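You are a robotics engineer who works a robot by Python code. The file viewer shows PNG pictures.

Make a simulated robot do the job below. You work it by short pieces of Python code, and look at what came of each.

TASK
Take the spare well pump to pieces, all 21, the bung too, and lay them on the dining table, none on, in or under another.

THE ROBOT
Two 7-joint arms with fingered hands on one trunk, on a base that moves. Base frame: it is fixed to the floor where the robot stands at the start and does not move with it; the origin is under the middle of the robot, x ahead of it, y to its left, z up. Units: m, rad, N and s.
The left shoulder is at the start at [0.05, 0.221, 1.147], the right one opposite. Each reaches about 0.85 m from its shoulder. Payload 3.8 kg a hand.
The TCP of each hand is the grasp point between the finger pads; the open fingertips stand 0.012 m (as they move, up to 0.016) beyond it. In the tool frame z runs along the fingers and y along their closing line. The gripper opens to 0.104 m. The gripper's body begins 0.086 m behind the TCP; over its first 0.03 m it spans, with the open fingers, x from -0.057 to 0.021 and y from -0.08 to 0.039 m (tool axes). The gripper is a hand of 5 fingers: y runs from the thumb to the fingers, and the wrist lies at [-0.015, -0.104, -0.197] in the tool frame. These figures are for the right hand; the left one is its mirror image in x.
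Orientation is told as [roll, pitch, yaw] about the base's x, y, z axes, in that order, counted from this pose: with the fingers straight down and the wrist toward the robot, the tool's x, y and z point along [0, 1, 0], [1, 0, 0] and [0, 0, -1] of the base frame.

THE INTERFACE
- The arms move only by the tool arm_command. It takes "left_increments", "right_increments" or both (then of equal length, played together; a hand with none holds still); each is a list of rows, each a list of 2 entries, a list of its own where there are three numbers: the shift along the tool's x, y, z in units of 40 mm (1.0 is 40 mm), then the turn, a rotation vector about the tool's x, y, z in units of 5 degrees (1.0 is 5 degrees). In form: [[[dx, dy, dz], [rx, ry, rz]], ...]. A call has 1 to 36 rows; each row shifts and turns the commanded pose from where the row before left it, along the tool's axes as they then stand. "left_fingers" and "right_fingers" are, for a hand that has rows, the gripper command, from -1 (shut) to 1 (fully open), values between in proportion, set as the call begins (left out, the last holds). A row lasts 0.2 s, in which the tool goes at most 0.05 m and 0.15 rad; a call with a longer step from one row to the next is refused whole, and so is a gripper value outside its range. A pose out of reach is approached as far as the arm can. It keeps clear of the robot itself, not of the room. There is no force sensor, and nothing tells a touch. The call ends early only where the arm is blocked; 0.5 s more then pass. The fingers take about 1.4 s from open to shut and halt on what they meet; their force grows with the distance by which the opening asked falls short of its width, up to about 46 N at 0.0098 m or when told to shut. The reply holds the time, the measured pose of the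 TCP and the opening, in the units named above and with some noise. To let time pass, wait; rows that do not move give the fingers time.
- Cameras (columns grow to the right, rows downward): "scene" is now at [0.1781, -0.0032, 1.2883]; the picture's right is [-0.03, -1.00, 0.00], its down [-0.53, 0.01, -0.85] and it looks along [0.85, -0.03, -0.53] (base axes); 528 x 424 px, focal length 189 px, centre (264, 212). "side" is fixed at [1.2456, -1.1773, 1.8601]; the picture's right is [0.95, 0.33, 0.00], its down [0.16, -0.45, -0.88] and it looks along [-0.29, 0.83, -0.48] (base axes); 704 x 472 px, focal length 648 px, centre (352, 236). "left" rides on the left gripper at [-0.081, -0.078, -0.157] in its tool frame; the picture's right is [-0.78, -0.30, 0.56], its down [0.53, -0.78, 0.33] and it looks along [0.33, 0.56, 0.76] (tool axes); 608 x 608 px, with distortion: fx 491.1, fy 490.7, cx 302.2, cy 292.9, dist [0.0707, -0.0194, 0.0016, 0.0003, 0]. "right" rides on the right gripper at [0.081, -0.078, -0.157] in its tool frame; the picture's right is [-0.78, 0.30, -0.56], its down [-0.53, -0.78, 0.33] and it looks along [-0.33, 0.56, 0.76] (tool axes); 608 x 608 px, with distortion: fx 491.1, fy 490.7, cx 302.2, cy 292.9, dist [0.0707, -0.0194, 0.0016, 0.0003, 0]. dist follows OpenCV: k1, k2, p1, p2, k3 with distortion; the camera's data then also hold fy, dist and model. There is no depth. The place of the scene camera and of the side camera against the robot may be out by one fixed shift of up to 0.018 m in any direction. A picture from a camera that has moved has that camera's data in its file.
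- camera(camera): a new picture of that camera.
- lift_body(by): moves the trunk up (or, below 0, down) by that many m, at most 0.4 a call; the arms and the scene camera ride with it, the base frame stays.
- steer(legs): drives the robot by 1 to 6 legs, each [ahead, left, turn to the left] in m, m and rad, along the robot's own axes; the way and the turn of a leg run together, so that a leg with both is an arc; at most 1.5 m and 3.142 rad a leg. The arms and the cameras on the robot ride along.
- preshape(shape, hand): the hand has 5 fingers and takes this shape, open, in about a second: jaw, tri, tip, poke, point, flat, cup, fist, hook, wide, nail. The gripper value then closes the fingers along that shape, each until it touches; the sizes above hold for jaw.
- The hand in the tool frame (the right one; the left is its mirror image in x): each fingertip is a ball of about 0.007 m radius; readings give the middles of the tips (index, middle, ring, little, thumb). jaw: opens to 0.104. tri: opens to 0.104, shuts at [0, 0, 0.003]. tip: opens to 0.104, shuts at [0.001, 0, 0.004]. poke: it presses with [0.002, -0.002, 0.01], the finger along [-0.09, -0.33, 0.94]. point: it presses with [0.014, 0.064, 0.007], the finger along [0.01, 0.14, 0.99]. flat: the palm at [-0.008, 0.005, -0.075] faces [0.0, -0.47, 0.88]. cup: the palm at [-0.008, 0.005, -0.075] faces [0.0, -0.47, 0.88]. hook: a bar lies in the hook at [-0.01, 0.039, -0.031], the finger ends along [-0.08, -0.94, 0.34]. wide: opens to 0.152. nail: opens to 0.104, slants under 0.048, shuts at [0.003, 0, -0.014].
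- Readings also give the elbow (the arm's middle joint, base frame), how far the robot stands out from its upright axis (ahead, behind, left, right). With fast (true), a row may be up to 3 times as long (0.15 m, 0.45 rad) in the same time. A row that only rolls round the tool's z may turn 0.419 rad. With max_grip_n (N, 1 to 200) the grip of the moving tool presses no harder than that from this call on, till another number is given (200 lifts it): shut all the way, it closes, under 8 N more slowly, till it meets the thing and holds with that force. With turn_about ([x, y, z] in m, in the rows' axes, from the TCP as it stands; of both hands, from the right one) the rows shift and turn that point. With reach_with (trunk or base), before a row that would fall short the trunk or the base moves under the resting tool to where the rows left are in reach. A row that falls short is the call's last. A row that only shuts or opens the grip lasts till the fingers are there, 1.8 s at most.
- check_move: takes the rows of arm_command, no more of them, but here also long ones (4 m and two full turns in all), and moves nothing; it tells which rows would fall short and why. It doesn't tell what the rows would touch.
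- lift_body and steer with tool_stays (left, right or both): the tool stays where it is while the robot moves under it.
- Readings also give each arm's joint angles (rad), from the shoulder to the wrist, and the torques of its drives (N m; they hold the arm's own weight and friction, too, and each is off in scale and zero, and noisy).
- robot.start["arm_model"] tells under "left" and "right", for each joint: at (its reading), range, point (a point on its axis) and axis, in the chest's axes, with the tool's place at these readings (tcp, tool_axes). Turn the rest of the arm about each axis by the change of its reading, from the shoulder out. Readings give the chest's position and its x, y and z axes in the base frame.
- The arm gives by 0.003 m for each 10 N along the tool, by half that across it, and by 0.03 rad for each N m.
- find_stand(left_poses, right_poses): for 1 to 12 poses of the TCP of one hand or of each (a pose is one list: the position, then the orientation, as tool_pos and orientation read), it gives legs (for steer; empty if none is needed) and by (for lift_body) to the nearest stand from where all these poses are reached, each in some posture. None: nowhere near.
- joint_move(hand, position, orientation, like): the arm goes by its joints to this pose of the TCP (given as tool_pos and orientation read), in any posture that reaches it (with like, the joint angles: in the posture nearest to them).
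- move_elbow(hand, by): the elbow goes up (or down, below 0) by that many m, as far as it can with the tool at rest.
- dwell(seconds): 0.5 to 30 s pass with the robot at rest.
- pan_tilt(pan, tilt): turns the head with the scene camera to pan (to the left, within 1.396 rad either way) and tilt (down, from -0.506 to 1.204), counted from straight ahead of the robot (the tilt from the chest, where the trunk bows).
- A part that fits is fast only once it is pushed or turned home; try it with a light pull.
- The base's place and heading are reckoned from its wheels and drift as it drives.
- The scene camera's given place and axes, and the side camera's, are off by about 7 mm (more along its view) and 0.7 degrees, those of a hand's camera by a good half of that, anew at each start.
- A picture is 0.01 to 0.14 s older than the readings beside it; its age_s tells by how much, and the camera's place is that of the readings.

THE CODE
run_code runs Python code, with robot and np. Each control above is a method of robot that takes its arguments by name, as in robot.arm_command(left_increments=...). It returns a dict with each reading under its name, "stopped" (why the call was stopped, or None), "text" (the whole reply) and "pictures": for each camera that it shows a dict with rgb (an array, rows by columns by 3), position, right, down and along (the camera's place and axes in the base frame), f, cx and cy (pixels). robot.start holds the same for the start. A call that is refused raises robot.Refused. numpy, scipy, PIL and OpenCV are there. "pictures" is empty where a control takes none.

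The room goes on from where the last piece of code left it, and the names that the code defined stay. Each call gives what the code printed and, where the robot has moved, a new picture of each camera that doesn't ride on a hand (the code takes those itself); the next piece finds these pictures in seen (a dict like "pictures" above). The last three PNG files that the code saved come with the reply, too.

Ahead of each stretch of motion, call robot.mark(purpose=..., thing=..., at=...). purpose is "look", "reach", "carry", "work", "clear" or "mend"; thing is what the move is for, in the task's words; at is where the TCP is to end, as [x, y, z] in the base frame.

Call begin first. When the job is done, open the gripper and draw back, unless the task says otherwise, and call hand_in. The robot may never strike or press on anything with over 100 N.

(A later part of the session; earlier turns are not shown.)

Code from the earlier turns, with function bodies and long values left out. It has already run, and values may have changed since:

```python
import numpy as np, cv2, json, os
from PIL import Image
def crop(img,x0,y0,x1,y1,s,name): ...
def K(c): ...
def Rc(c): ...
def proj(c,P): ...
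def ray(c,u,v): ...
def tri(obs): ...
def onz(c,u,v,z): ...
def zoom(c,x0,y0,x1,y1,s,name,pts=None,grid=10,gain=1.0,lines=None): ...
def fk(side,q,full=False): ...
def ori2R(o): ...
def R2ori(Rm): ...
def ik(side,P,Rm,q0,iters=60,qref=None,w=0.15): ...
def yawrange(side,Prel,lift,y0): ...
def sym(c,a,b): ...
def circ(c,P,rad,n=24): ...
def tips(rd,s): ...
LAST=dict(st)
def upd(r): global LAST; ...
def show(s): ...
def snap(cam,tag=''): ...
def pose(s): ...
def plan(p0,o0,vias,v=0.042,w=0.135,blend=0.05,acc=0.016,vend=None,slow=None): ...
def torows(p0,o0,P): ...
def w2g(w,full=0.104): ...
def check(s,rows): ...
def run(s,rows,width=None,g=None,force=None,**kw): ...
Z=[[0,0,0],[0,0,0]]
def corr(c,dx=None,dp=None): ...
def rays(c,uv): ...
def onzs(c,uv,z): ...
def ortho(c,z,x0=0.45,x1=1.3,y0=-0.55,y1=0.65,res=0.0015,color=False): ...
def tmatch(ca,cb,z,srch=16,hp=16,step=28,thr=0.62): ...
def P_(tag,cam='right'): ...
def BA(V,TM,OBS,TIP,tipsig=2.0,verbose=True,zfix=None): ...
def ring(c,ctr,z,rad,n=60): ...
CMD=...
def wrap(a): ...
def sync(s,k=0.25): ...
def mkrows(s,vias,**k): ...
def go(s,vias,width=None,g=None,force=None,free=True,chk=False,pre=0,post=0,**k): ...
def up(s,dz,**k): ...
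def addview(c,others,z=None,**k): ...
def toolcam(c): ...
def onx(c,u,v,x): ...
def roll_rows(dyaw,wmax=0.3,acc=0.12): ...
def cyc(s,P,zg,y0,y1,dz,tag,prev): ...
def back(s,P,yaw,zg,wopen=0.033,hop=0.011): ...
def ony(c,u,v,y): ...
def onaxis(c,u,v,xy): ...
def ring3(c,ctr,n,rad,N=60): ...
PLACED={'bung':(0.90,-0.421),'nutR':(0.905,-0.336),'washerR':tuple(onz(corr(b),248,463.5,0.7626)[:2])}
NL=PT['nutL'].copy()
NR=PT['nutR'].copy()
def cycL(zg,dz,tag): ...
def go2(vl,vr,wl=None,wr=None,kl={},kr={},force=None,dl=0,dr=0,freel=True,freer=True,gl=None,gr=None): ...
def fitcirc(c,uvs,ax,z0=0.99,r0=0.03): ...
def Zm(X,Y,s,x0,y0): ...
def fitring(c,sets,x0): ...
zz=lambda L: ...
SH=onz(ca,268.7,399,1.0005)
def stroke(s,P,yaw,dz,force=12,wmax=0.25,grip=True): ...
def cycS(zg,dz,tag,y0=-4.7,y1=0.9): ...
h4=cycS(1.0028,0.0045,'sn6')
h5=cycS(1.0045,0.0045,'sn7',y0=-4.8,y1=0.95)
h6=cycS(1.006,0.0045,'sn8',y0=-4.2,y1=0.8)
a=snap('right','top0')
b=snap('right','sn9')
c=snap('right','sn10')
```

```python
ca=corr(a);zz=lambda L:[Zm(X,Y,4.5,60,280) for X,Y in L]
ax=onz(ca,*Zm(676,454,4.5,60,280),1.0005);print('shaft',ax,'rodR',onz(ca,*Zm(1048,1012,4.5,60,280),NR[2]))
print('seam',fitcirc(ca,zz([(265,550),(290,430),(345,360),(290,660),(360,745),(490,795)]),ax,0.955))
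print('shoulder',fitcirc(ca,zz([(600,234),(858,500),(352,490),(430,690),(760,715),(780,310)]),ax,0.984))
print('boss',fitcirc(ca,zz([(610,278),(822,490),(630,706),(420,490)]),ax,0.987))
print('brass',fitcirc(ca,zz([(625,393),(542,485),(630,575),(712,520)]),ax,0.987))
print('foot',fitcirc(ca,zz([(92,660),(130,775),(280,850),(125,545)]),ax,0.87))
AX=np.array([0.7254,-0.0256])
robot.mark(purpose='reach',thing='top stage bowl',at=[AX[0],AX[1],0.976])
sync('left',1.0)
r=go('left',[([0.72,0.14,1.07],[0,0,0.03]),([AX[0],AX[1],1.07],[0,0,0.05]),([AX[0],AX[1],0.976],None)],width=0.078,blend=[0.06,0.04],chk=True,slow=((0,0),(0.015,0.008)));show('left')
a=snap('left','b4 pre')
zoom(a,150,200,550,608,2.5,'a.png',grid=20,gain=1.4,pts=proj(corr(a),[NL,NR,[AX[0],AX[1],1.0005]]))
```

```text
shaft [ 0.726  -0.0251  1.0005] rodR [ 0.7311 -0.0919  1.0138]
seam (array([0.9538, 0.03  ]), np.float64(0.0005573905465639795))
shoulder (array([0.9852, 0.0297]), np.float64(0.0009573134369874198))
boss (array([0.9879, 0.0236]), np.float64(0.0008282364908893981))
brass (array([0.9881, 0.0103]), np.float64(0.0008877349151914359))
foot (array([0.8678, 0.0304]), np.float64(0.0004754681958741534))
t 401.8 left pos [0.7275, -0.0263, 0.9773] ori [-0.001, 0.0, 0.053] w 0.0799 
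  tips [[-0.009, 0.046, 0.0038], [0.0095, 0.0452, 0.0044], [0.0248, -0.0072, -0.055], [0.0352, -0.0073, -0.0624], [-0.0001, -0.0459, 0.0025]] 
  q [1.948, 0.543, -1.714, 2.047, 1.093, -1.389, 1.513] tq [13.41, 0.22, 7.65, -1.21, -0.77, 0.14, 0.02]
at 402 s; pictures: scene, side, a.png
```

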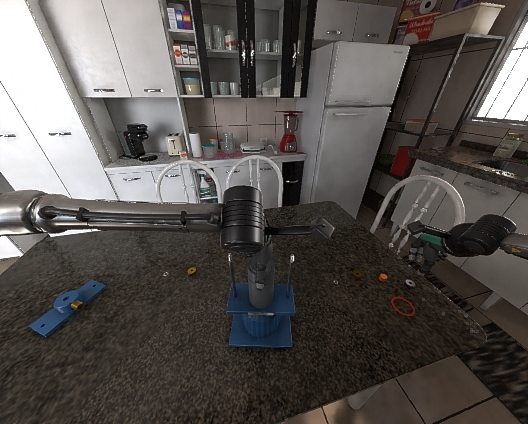

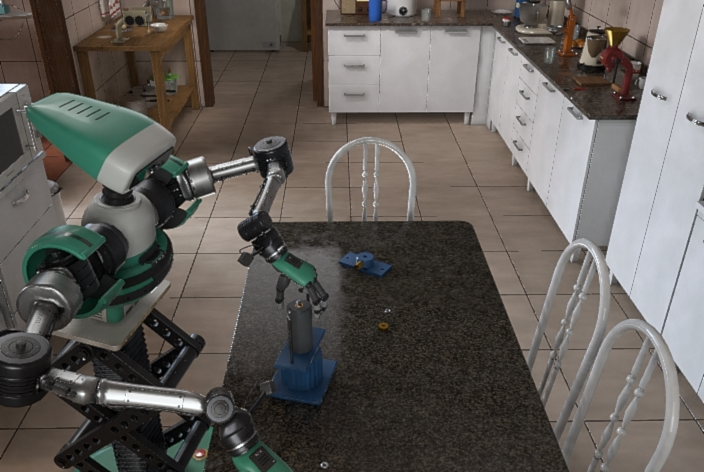

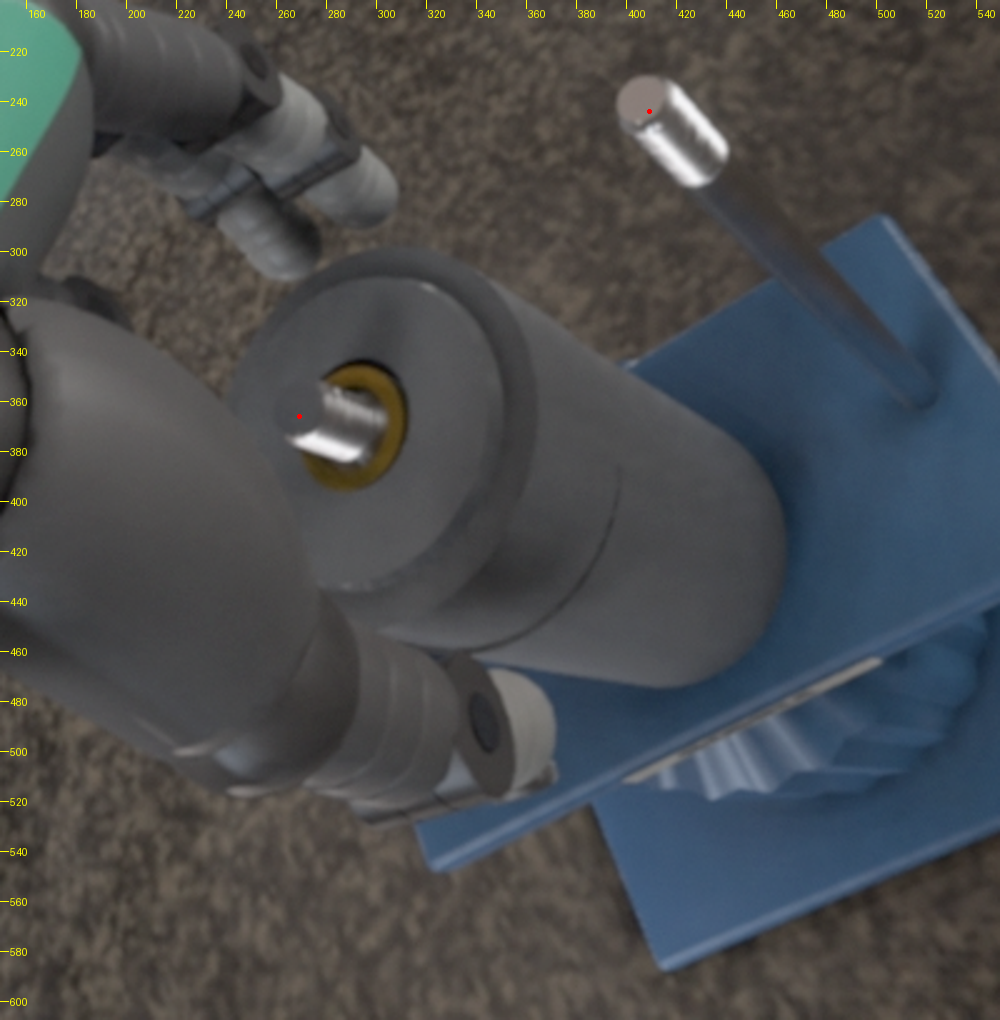

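```python
r=run('left',[Z],g=-1,force=8);show('left')
robot.mark(purpose='carry',thing='top stage bowl',at=[0.76,0.42,0.785])
sync('left',0.5)
r=go('left',[([AX[0]+0.0005,AX[1],0.989],None)],v=0.004,free=False);show('left')
b=snap('left','b4 1');s1=snap('side','b4 1')
zoom(b,150,200,550,608,2.5,'a.png',grid=20,gain=1.4,pts=proj(corr(b),[NL,NR,[AX[0],AX[1],1.0005]]))
zoom(s1,265,275,330,365,10,'b.png',grid=10,gain=1.5)
```

```text
t 403.6 left pos [0.7271, -0.0262, 0.9773] ori [-0.001, 0.0, 0.053] w 0.0529 
  tips [[-0.0092, 0.0324, 0.0039], [0.0091, 0.0324, 0.0041], [0.0252, -0.007, -0.0581], [0.0375, -0.0079, -0.0636], [0.0002, -0.0373, 0.0034]] 
  q [1.948, 0.543, -1.714, 2.047, 1.093, -1.389, 1.513] tq [13.59, -0.39, 8.17, -0.86, -0.83, 0.05, 0.11]
t 404.8 left pos [0.7256, -0.026, 0.9883] ori [-0.001, 0.0, 0.053] w 0.0521 
  tips [[-0.0092, 0.0324, 0.0039], [0.0084, 0.0314, 0.0041], [0.0254, -0.0067, -0.0644], [0.0361, -0.0054, -0.0699], [-0.0008, -0.0374, 0.0031]] 
  q [1.963, 0.548, -1.693, 2.046, 1.121, -1.405, 1.497] tq [13.74, 0.08, 8.31, -1.54, -0.73, 0.05, 0.06]
at 405 s; pictures: scene, side, a.png, b.png
```

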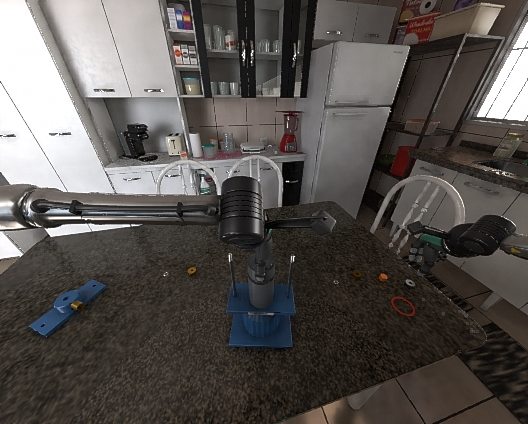

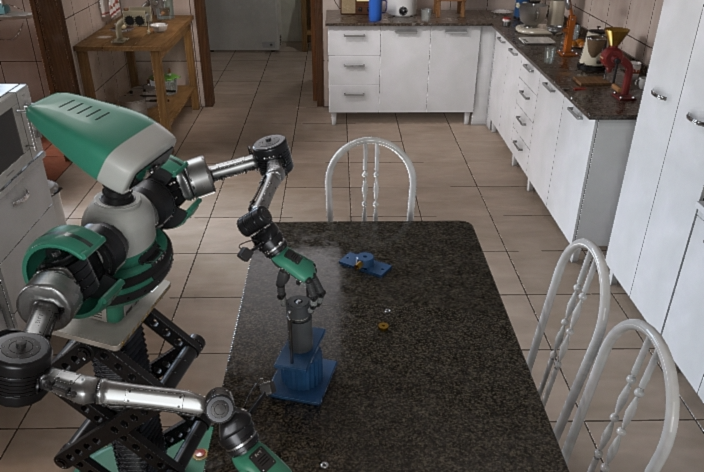

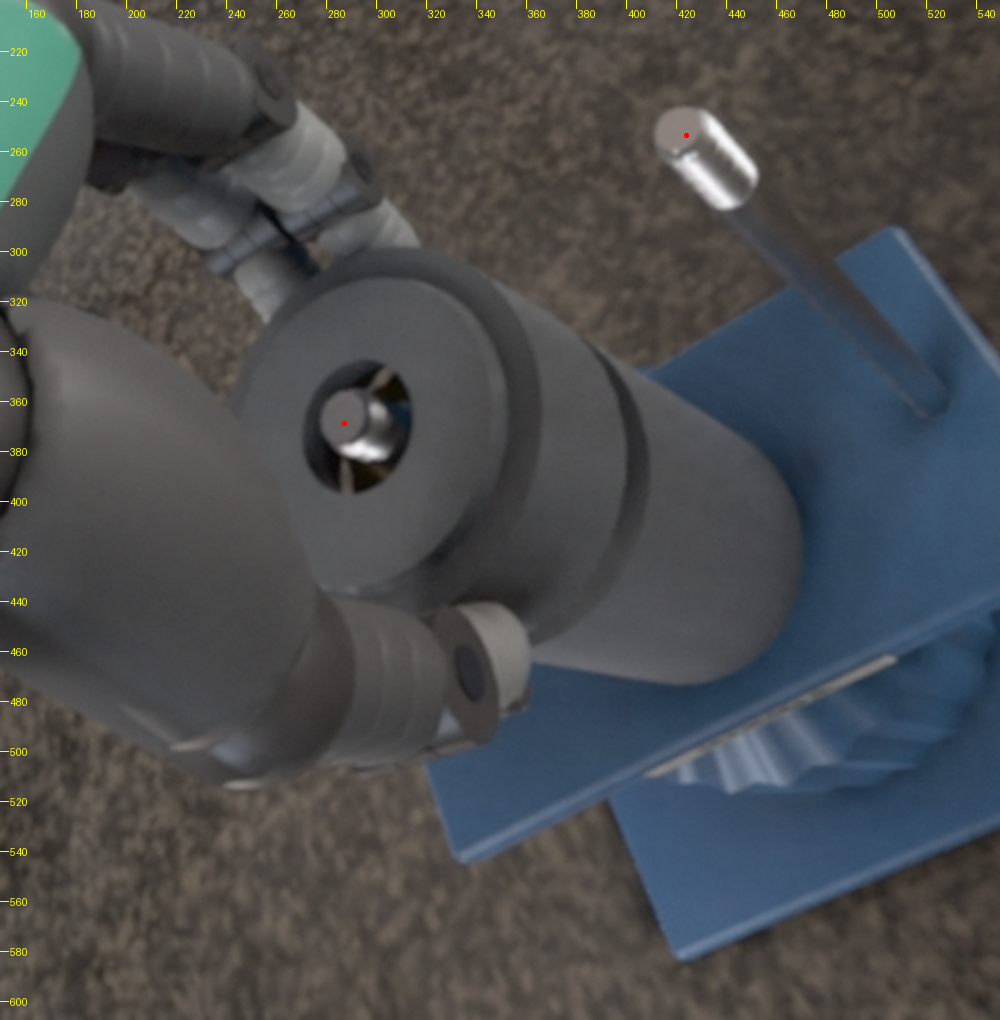

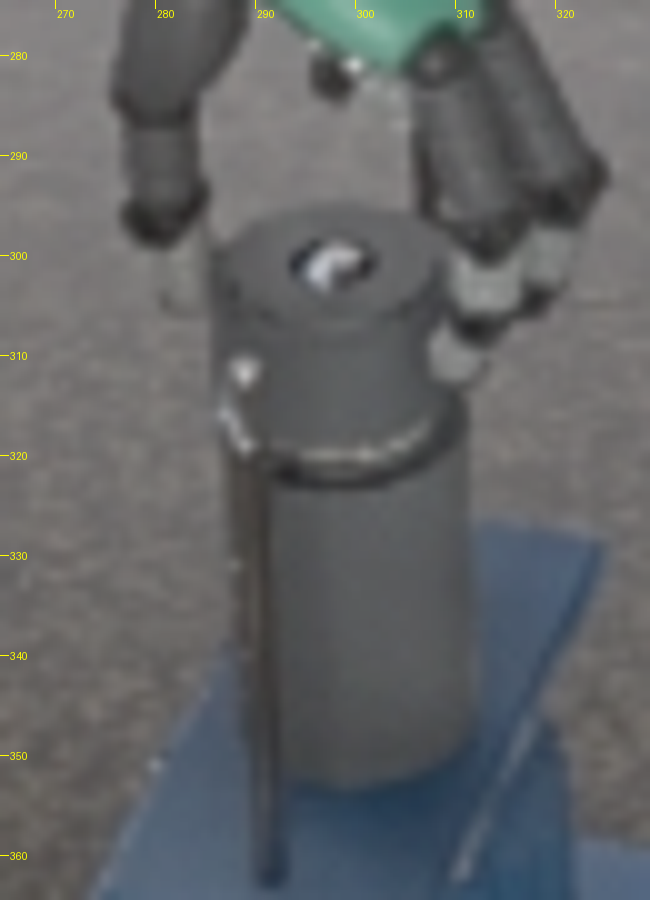

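```python
sync('right',1.0)
r=go2([([AX[0]+0.0005,AX[1],1.065],None),([0.74,0.20,1.06],[0,0,0.15]),([0.765,0.41,0.90],[0,0,0.3]),([0.765,0.41,0.7825],None)],[([0.79,-0.25,1.06],[0,0,0.0]),([0.725,-0.04,1.055],[0,0,0.08])],wr=0.04,kl=dict(blend=[0.02,0.1,0.08],slow=((0.04,0.012),(0.01,0.005))),dr=11,freel=False);show('left');show('right')
a=snap('left','b4 2');b=snap('right','st4');s1=snap('side','st4');c1=snap('scene','st4')
zoom(b,60,290,360,570,4.2,'a.png',grid=20,gain=1.3)
Image.fromarray(np.hstack([np.asarray(zoom(s1,270,285,330,365,10,'b.png',grid=10,gain=1.5)),np.asarray(zoom(a,200,280,440,520,800/240,'b.png',grid=20,gain=1.5))])).save('b.png')
```

```text
t 411.0 left pos [0.7643, 0.4114, 0.7827] ori [0.003, -0.005, 0.301] w 0.0519 
  tips [[-0.0092, 0.0324, 0.0039], [0.0084, 0.0314, 0.0041], [0.0251, -0.0044, -0.0662], [0.0361, -0.0054, -0.0699], [-0.0006, -0.0361, 0.0033]] 
  q [1.569, 1.26, -1.876, 1.559, 0.991, -0.609, 0.862] tq [10.01, 1.49, 6.7, 0.45, -0.17, 0.18, 0.09]
t 411.0 right pos [0.7265, -0.0387, 1.0528] ori [-0.002, 0.004, 0.072] w 0.0409 
  tips [[0.0089, 0.0268, 0.0043], [-0.0088, 0.0274, 0.0038], [-0.0247, -0.007, -0.0559], [-0.036, -0.0076, -0.0624], [-0.0001, -0.0281, 0.003]] 
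  q [2.19, 0.518, -1.723, 1.993, -1.799, 1.447, -1.607] tq [13.22, 1.09, 7.84, -2.09, -0.7, 0.01, 0.04]
at 411 s; pictures: scene, side, a.png, b.png
```

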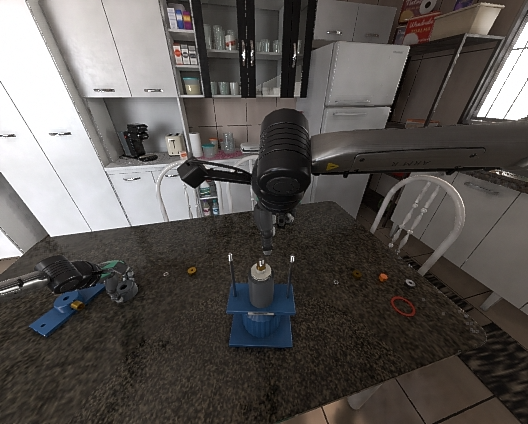

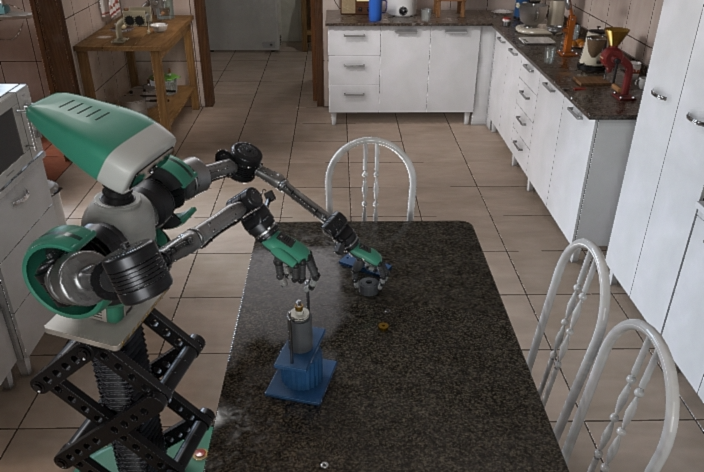

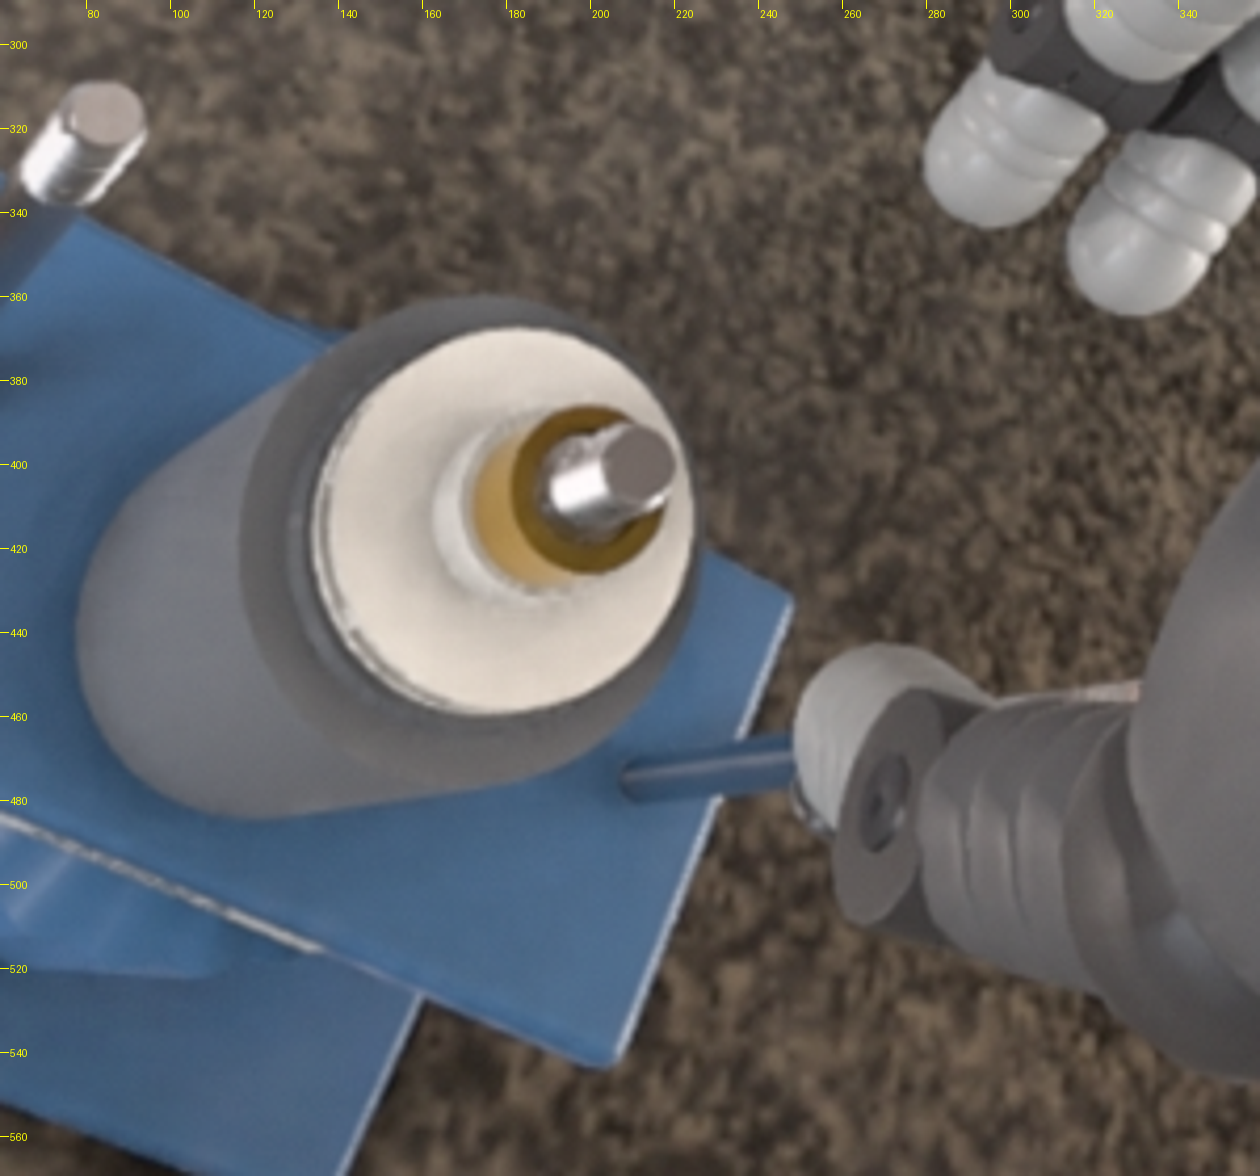

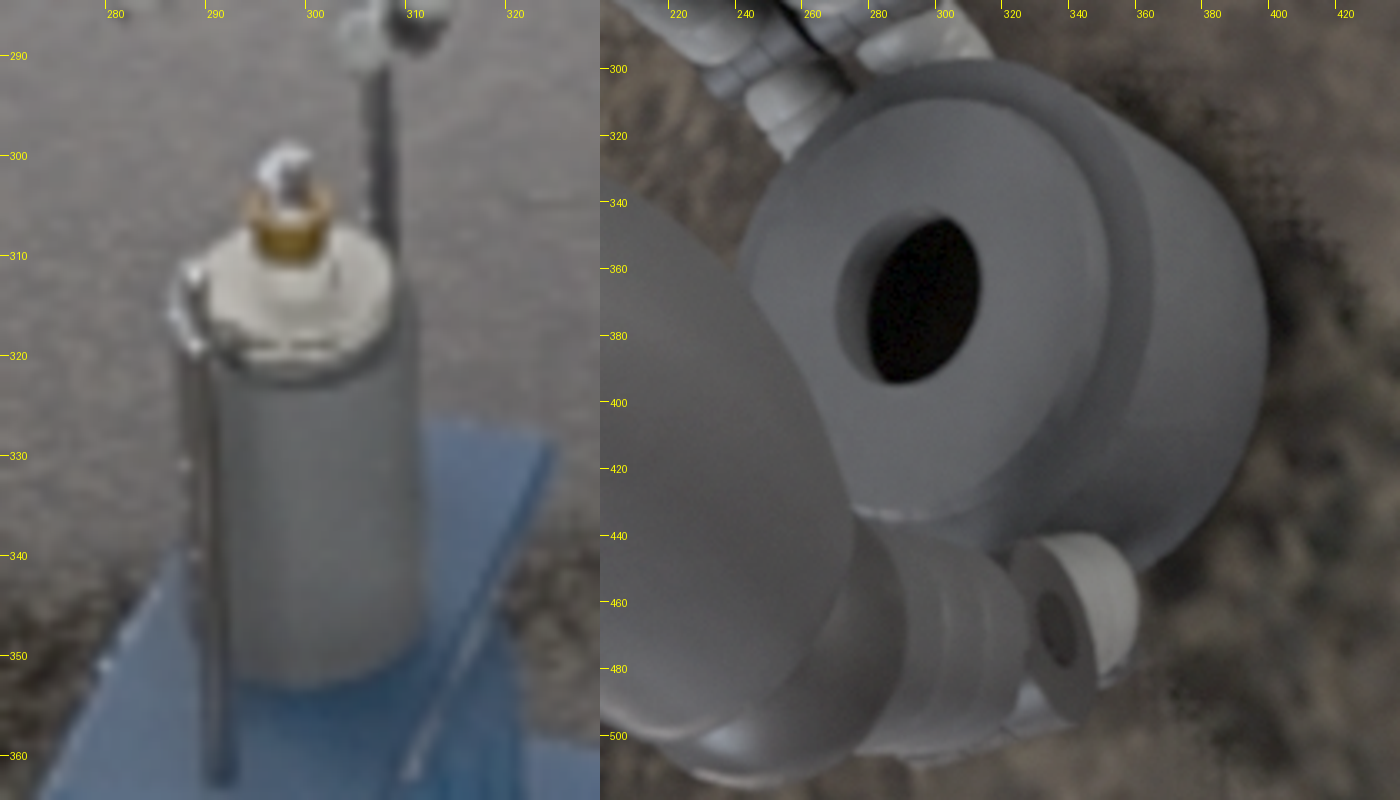

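```python
robot.mark(purpose='clear',thing='top stage bowl',at=[0.70,0.27,1.03])
r=run('left',[Z],width=0.08);sync('left',0.5);PLACED['bowl4']=(0.764,0.411)
r=go('left',[([0.765,0.41,0.85],None),([0.70,0.30,1.02],[0,0,0.0])],blend=0.04)
cb=corr(b);zz=lambda L:[Zm(X,Y,4.2,60,290) for X,Y in L]
ax=onz(cb,*Zm(639,461,4.2,60,290),1.0005);print('shaft',ax,'rodL',onz(cb,*Zm(106,112,4.2,60,290),NL[2]))
print('spacer top',fitcirc(cb,zz([(590,405),(511,490),(590,574),(655,535)]),ax,0.987,0.009))
print('spacer foot',fitcirc(cb,zz([(473,510),(490,560),(545,590),(490,455)]),ax,0.976,0.009))
print('hub foot',fitcirc(cb,zz([(433,520),(455,578),(510,606),(455,455)]),ax,0.966,0.009))
print('disc top',fitcirc(cb,zz([(515,327),(693,510),(490,714),(329,520),(380,400),(640,385),(620,660),(380,660)]),ax,0.966,0.022))
print('disc low',fitcirc(cb,zz([(313,530),(335,620),(335,420),(400,690)]),ax,0.96,0.022))
print('shoulder',fitcirc(cb,zz([(240,540),(480,295),(700,560),(450,788),(300,705),(300,385)]),ax,0.955,0.03))
print('boss foot',fitcirc(cb,zz([(288,545),(315,640),(380,715),(310,450)]),ax,0.955,0.024))
zoom(b,110,350,240,485,9,'a.png',grid=10,gain=1.0)
zoom(c1,240,245,282,295,20,'b.png',grid=10,gain=1.2)
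```

```text
shaft [ 0.7265 -0.0245  1.0005] rodL [0.7219 0.041  1.0139]
spacer top (array([0.9869, 0.0095]), np.float64(0.0008349139847388283))
spacer foot (array([0.9772, 0.0102]), np.float64(0.0009227328575528975))
hub foot (array([0.9659, 0.0109]), np.float64(0.0003864829349881551))
disc top (array([0.9653, 0.0226]), np.float64(0.000990848223479092))
disc low (array([0.9672, 0.025 ]), np.float64(0.0003337974559479012))
shoulder (array([0.9542, 0.0296]), np.float64(0.0010596965232959887))
boss foot (array([0.9566, 0.0248]), np.float64(0.0007138049107321479))
at 415 s; pictures: scene, side, a.png, b.png
```

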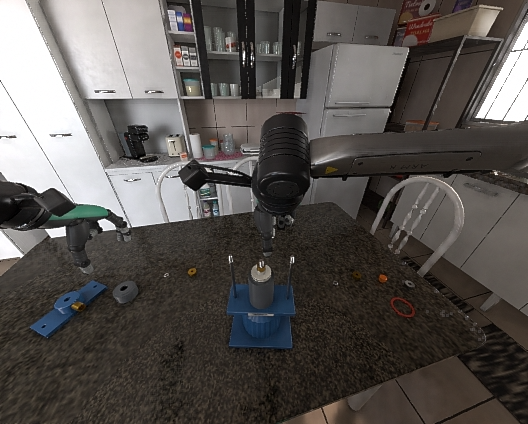

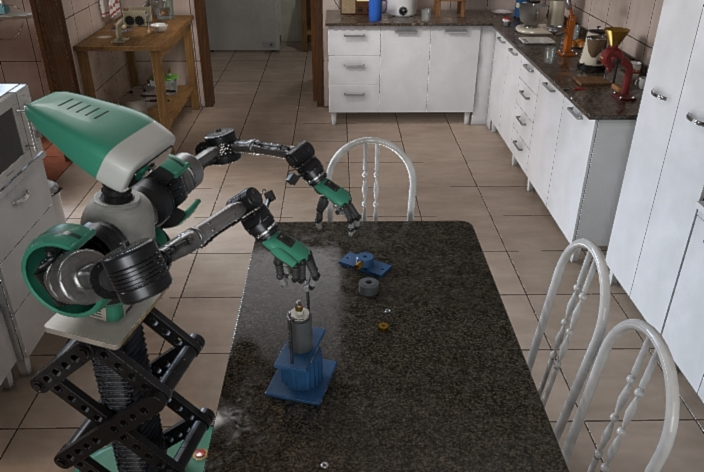

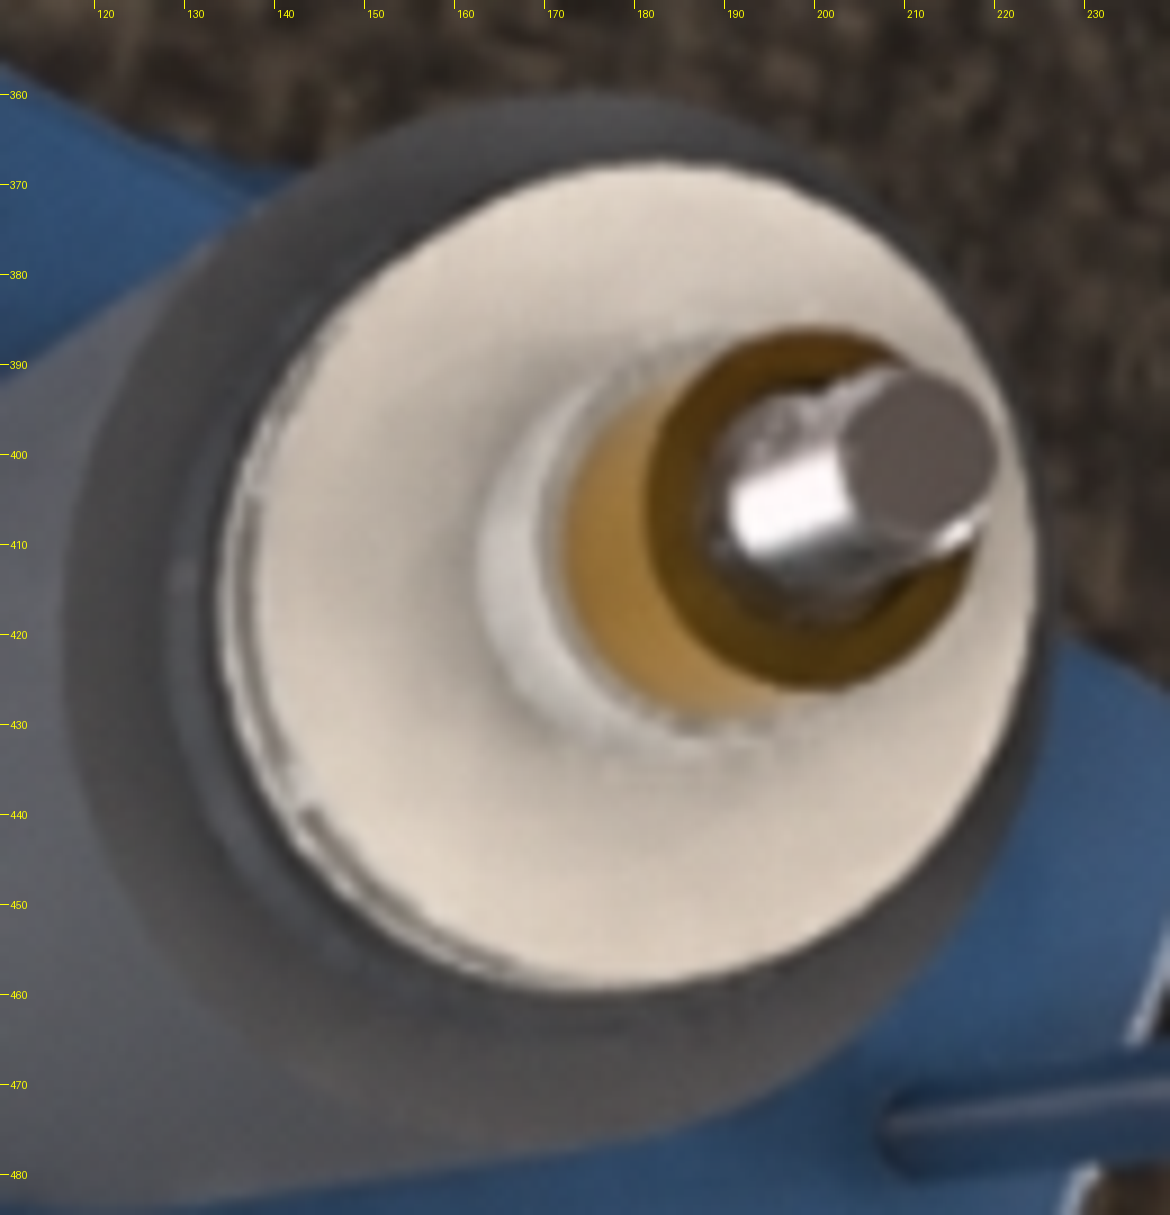

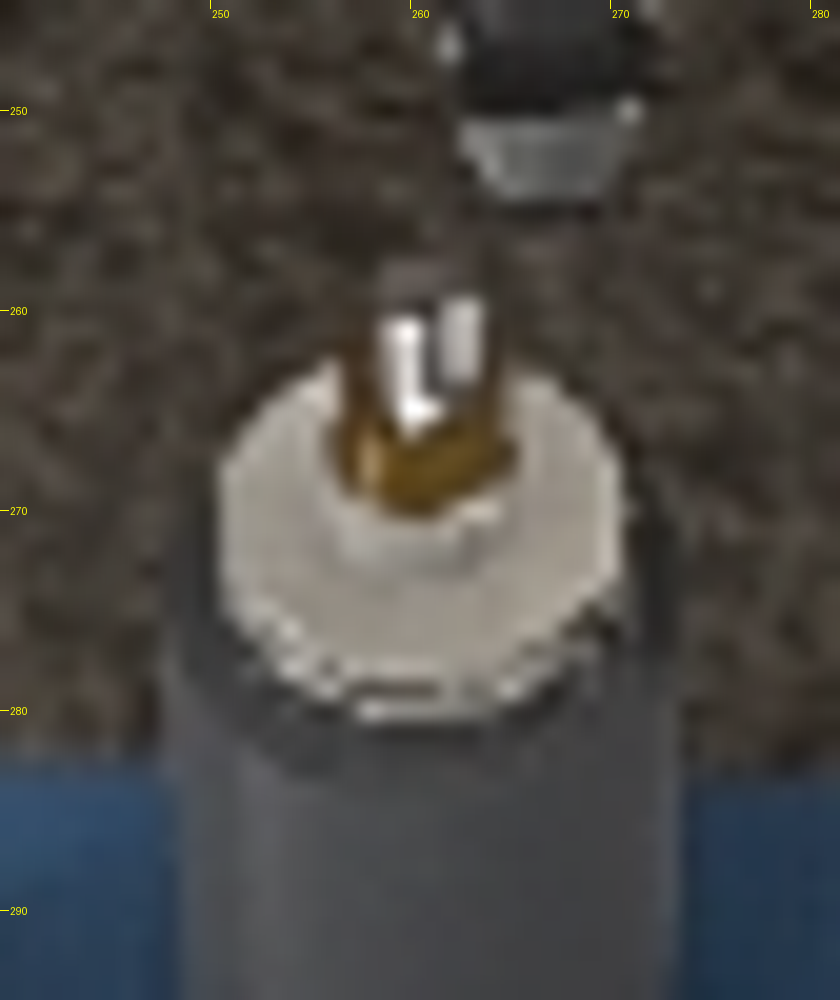

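```python
AX=np.array([0.7257,-0.0254])
robot.mark(purpose='reach',thing='top spacer',at=[AX[0],AX[1],0.986])
sync('right',0.6)
r=go('right',[([AX[0],AX[1],1.025],None),([AX[0],AX[1],0.9862],[0,0,0.08])],width=0.034,blend=0.015,slow=((0,0),(0.01,0.007)))
a=snap('right','s4 0')
r=run('right',[Z],g=-1,force=6);show('right')
robot.mark(purpose='carry',thing='top spacer',at=[0.925,-0.19,0.772])
r=go('right',[([AX[0],AX[1],1.0],None)],v=0.005,free=False);show('right')
b=snap('right','s4 1')
Image.fromarray(np.hstack([np.asarray(zoom(k,190,300,370,500,4,'a.png',grid=20,gain=1.2,pts=proj(corr(k),[[AX[0],AX[1],1.0005]]))) for k in (a,b)])).save('a.png')
```

```text
t 418.0 right pos [0.7258, -0.0237, 0.9869] ori [0.003, -0.001, 0.08] w 0.0121 
  tips [[0.0081, 0.0099, 0.0039], [-0.0086, 0.0115, 0.0034], [-0.0256, -0.0069, -0.0569], [-0.0359, -0.008, -0.0631], [-0.0002, -0.016, 0.0034]] 
  q [2.08, 0.464, -1.817, 2.014, -1.962, 1.372, -1.489] tq [13.8, 0.45, 7.48, -1.34, -0.64, 0.16, 0.04]
t 419.0 right pos [0.7259, -0.0232, 0.9982] ori [0.003, -0.001, 0.08] w 0.0102 
  tips [[0.009, 0.0096, 0.0038], [-0.0089, 0.0114, 0.0039], [-0.0244, -0.0058, -0.063], [-0.0373, -0.0065, -0.0681], [0.0007, -0.0169, 0.0032]] 
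  q [2.096, 0.471, -1.798, 2.009, -1.934, 1.384, -1.51] tq [13.98, 0.87, 7.82, -1.53, -0.57, 0.16, 0.01]
at 419 s; pictures: scene, side, a.png
```

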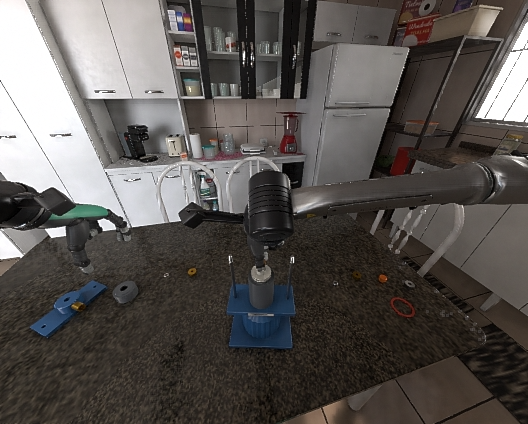

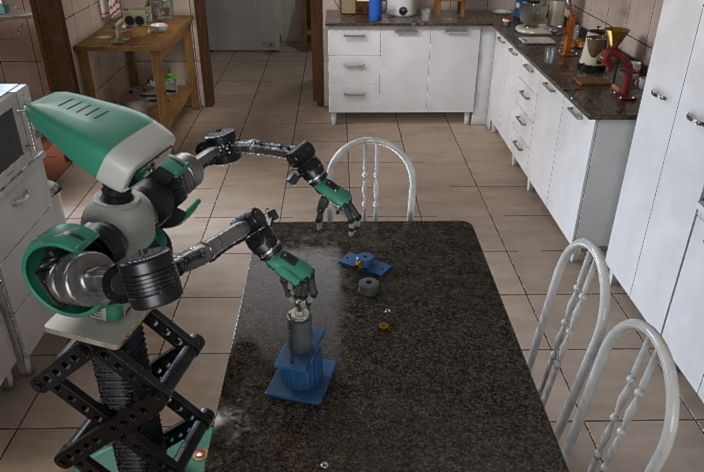

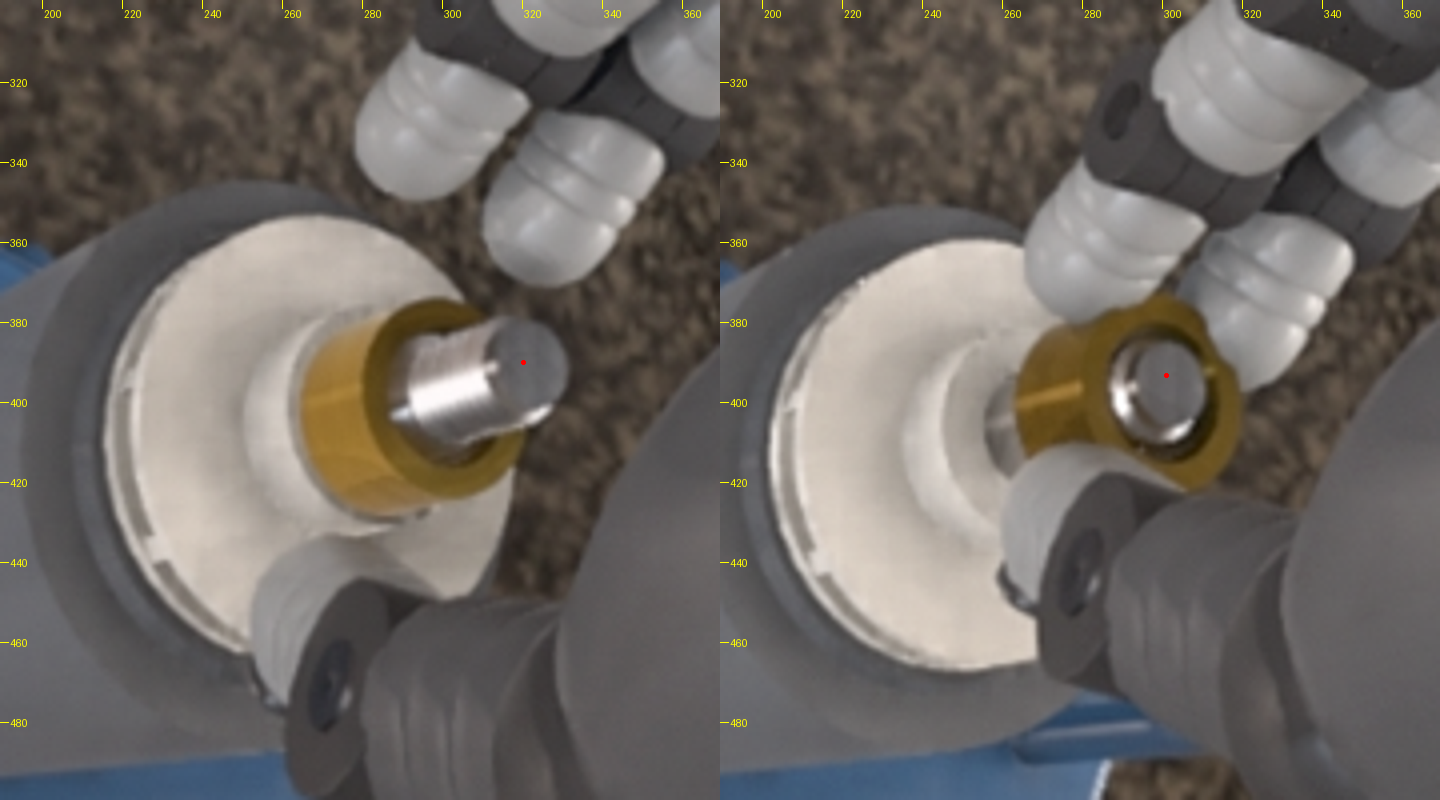

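```python
sync('right',0.5);sync('left',1.0)
r=go2([([0.72,0.13,1.065],[0,0,0.03]),([AX[0],AX[1],1.065],[0,0,0.05]),([AX[0],AX[1],1.02],None)],[([AX[0],AX[1]+0.001,1.06],None),([0.80,-0.19,1.06],[0,0,0.15]),([0.92,-0.195,0.92],[0,0,0.25]),([0.92,-0.195,0.7725],None)],wl=0.038,kr=dict(blend=[0.02,0.06,0.06],slow=((0.016,0.008),(0.008,0.005))),kl=dict(blend=[0.06,0.03]),dl=12,freer=False);show('left');show('right')
a=snap('left','i4 0');b=snap('right','s4 2')
zoom(a,200,250,500,550,3.3,'a.png',grid=20,gain=1.2,pts=proj(corr(a),[[AX[0],AX[1],1.0005]]))
zoom(b,200,300,400,500,3,'b.png',grid=20,gain=1.4)
```

```text
left pose error [-0.0026  0.0001  0.0028] [-0.006  0.    -0.005]
t 424.5 left pos [0.7231, -0.0253, 1.0228] ori [-0.006, 0.0, 0.045] w 0.0364 
  tips [[-0.0092, 0.0256, 0.0047], [0.0095, 0.0258, 0.0041], [0.0251, -0.0066, -0.055], [0.0364, -0.009, -0.0619], [0.0002, -0.0269, 0.0028]] 
  q [1.995, 0.553, -1.641, 2.033, 1.185, -1.435, 1.454] tq [13.47, -0.61, 8.07, -1.43, -0.72, 0.08, 0.07]
t 424.5 right pos [0.9192, -0.1957, 0.7723] ori [-0.003, 0.0, 0.253] w 0.0089 
  tips [[0.009, 0.0096, 0.0038], [-0.0089, 0.0114, 0.0039], [-0.0251, -0.004, -0.0655], [-0.0368, -0.0046, -0.0709], [0.0004, -0.0165, 0.004]] 
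  q [1.599, 0.663, -1.948, 1.332, -2.117, 0.625, -2.218] tq [16.58, 0.87, 7.67, 0.03, -0.37, -0.46, 0.14]
at 424 s; pictures: scene, side, a.png, b.png
```

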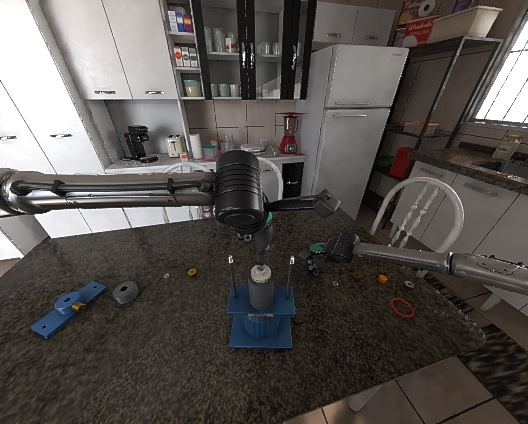

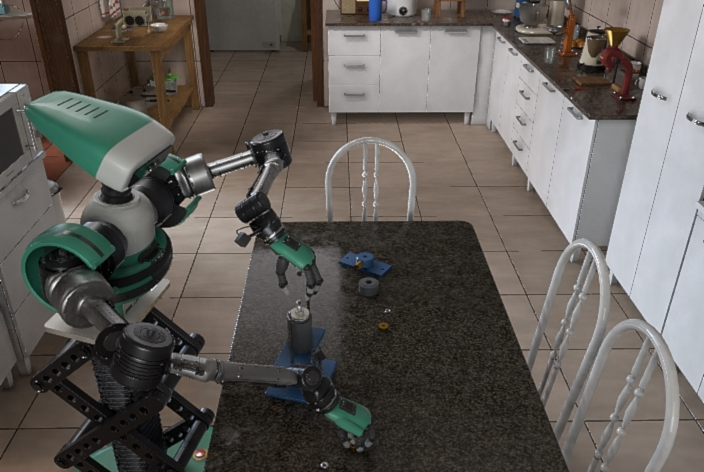

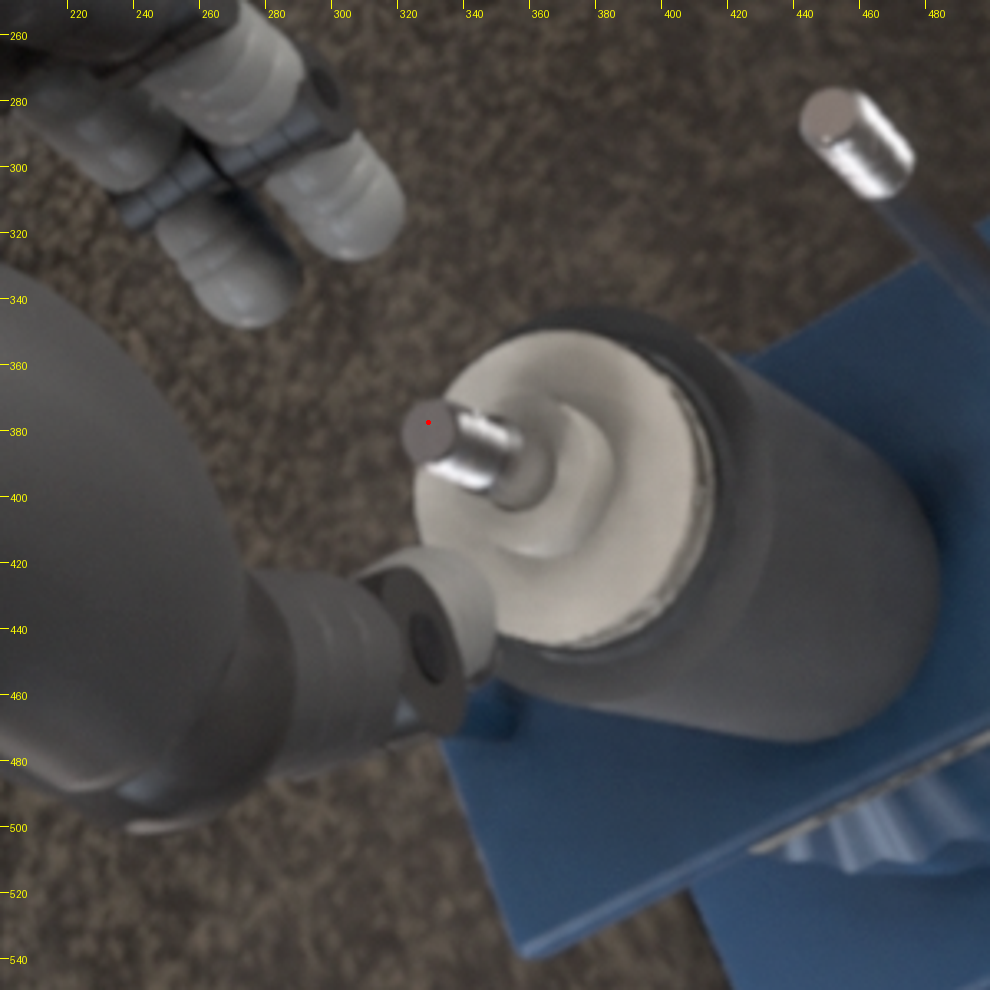

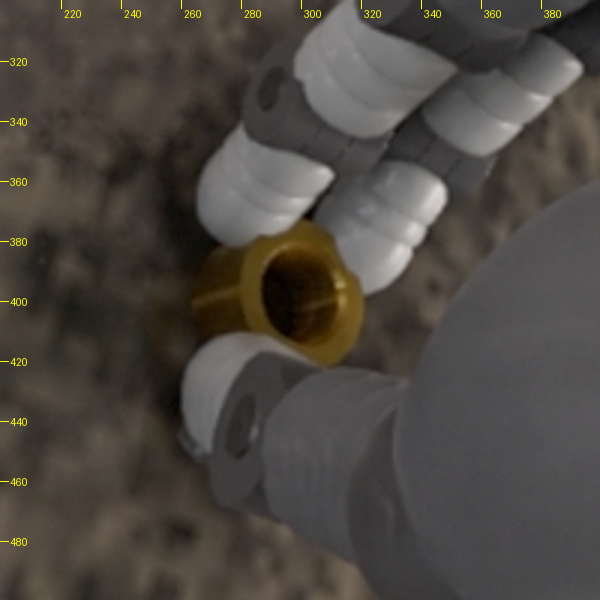

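```python
def both(rl,rr,wl=None,wr=None,gl=None,gr=None,force=None):
    n=max(len(rl),len(rr));rl=rl+[Z]*(n-len(rl));rr=rr+[Z]*(n-len(rr));a=dict(left_increments=rl,right_increments=rr)
    if wl is not None:a['left_fingers']=w2g(wl)
    if wr is not None:a['right_fingers']=w2g(wr)
    if gl is not None:a['left_fingers']=gl
    if gr is not None:a['right_fingers']=gr
    if force is not None:a['max_grip_n']=force
    r=upd(robot.arm_command(**a))
    if r.get('stopped') or 'short' in r['text']: print(r['text']);sync('left',1);sync('right',1);raise RuntimeError('fell short')
    return r
def seg(s,vias,**k):
    P=plan(*CMD[s],vias,**k);rows=torows(*CMD[s],P);CMD[s]=[np.array(P[-1][0]),np.array(P[-1][1])];return rows
def err(s): 
    e=np.array(LAST[s+'_tool_pos'])-CMD[s][0];eo=wrap(np.array(LAST[s+'_orientation'])-CMD[s][1]);print(s,'err',e,eo,'w',LAST[s+'_gripper_width']);return e
PLACED['spacer4']=(0.919,-0.196)
robot.mark(purpose='reach',thing='top impeller',at=[AX[0],AX[1],0.975])
sync('left',0.55)
r=both(seg('left',[([AX[0]-0.0003,AX[1],0.975],[0,0,0.05])],slow=((0,0),(0.01,0.006))),[Z],wr=0.04);err('left');err('right')
a=snap('left','i4 1')
r=both([Z]*5,seg('right',[([0.92,-0.195,0.83],None),([0.83,-0.27,1.0],[0,0,0.15])],blend=0.04),gl=-1,force=6);err('left');show('left')
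robot.mark(purpose='carry',thing='top impeller',at=[0.77,0.30,0.778])
r=go('left',[(CMD['left'][0]+[0,0,0.014],None)],v=0.005,free=False);show('left')
b=snap('left','i4 2')
Image.fromarray(np.hstack([np.asarray(zoom(k,230,280,410,480,4,'a.png',grid=20,gain=1.2,pts=proj(corr(k),[[AX[0],AX[1],1.0005]]))) for k in (a,b)])).save('a.png')
zoom(snap('side'),270,285,330,345,10,'b.png',grid=10,gain=1.5)
```

```text
left err [ 0.0004 -0.0017  0.0015] [-0.006  0.    -0.005] w 0.0364
right err [-0.0007 -0.0007 -0.0003] [-0.003  0.     0.003] w 0.0398
left err [ 0.0006 -0.0019  0.002 ] [-0.006  0.    -0.005] w 0.0238
t 428.3 left pos [0.726, -0.0273, 0.977] ori [-0.006, 0.0, 0.045] w 0.0238 
  tips [[-0.0094, 0.019, 0.0036], [0.009, 0.0217, 0.0042], [0.0249, -0.0055, -0.0655], [0.0358, -0.0058, -0.0695], [-0.0002, -0.0222, 0.0032]] 
  q [1.941, 0.546, -1.717, 2.049, 1.086, -1.379, 1.513] tq [12.34, -0.18, 7.02, -0.52, -0.08, -0.14, 0.02]
t 429.2 left pos [0.7277, -0.0273, 0.9889] ori [-0.006, 0.0, 0.045] w 0.0241 
  tips [[-0.0094, 0.019, 0.0036], [0.009, 0.0217, 0.0042], [0.0243, -0.0054, -0.0642], [0.0368, -0.0071, -0.0695], [-0.0002, -0.0222, 0.0032]] 
  q [1.957, 0.55, -1.695, 2.044, 1.115, -1.395, 1.492] tq [13.93, -0.15, 8.2, -1.54, -0.6, -0.14, 0.03]
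at 429 s; pictures: scene, side, a.png, b.png
```

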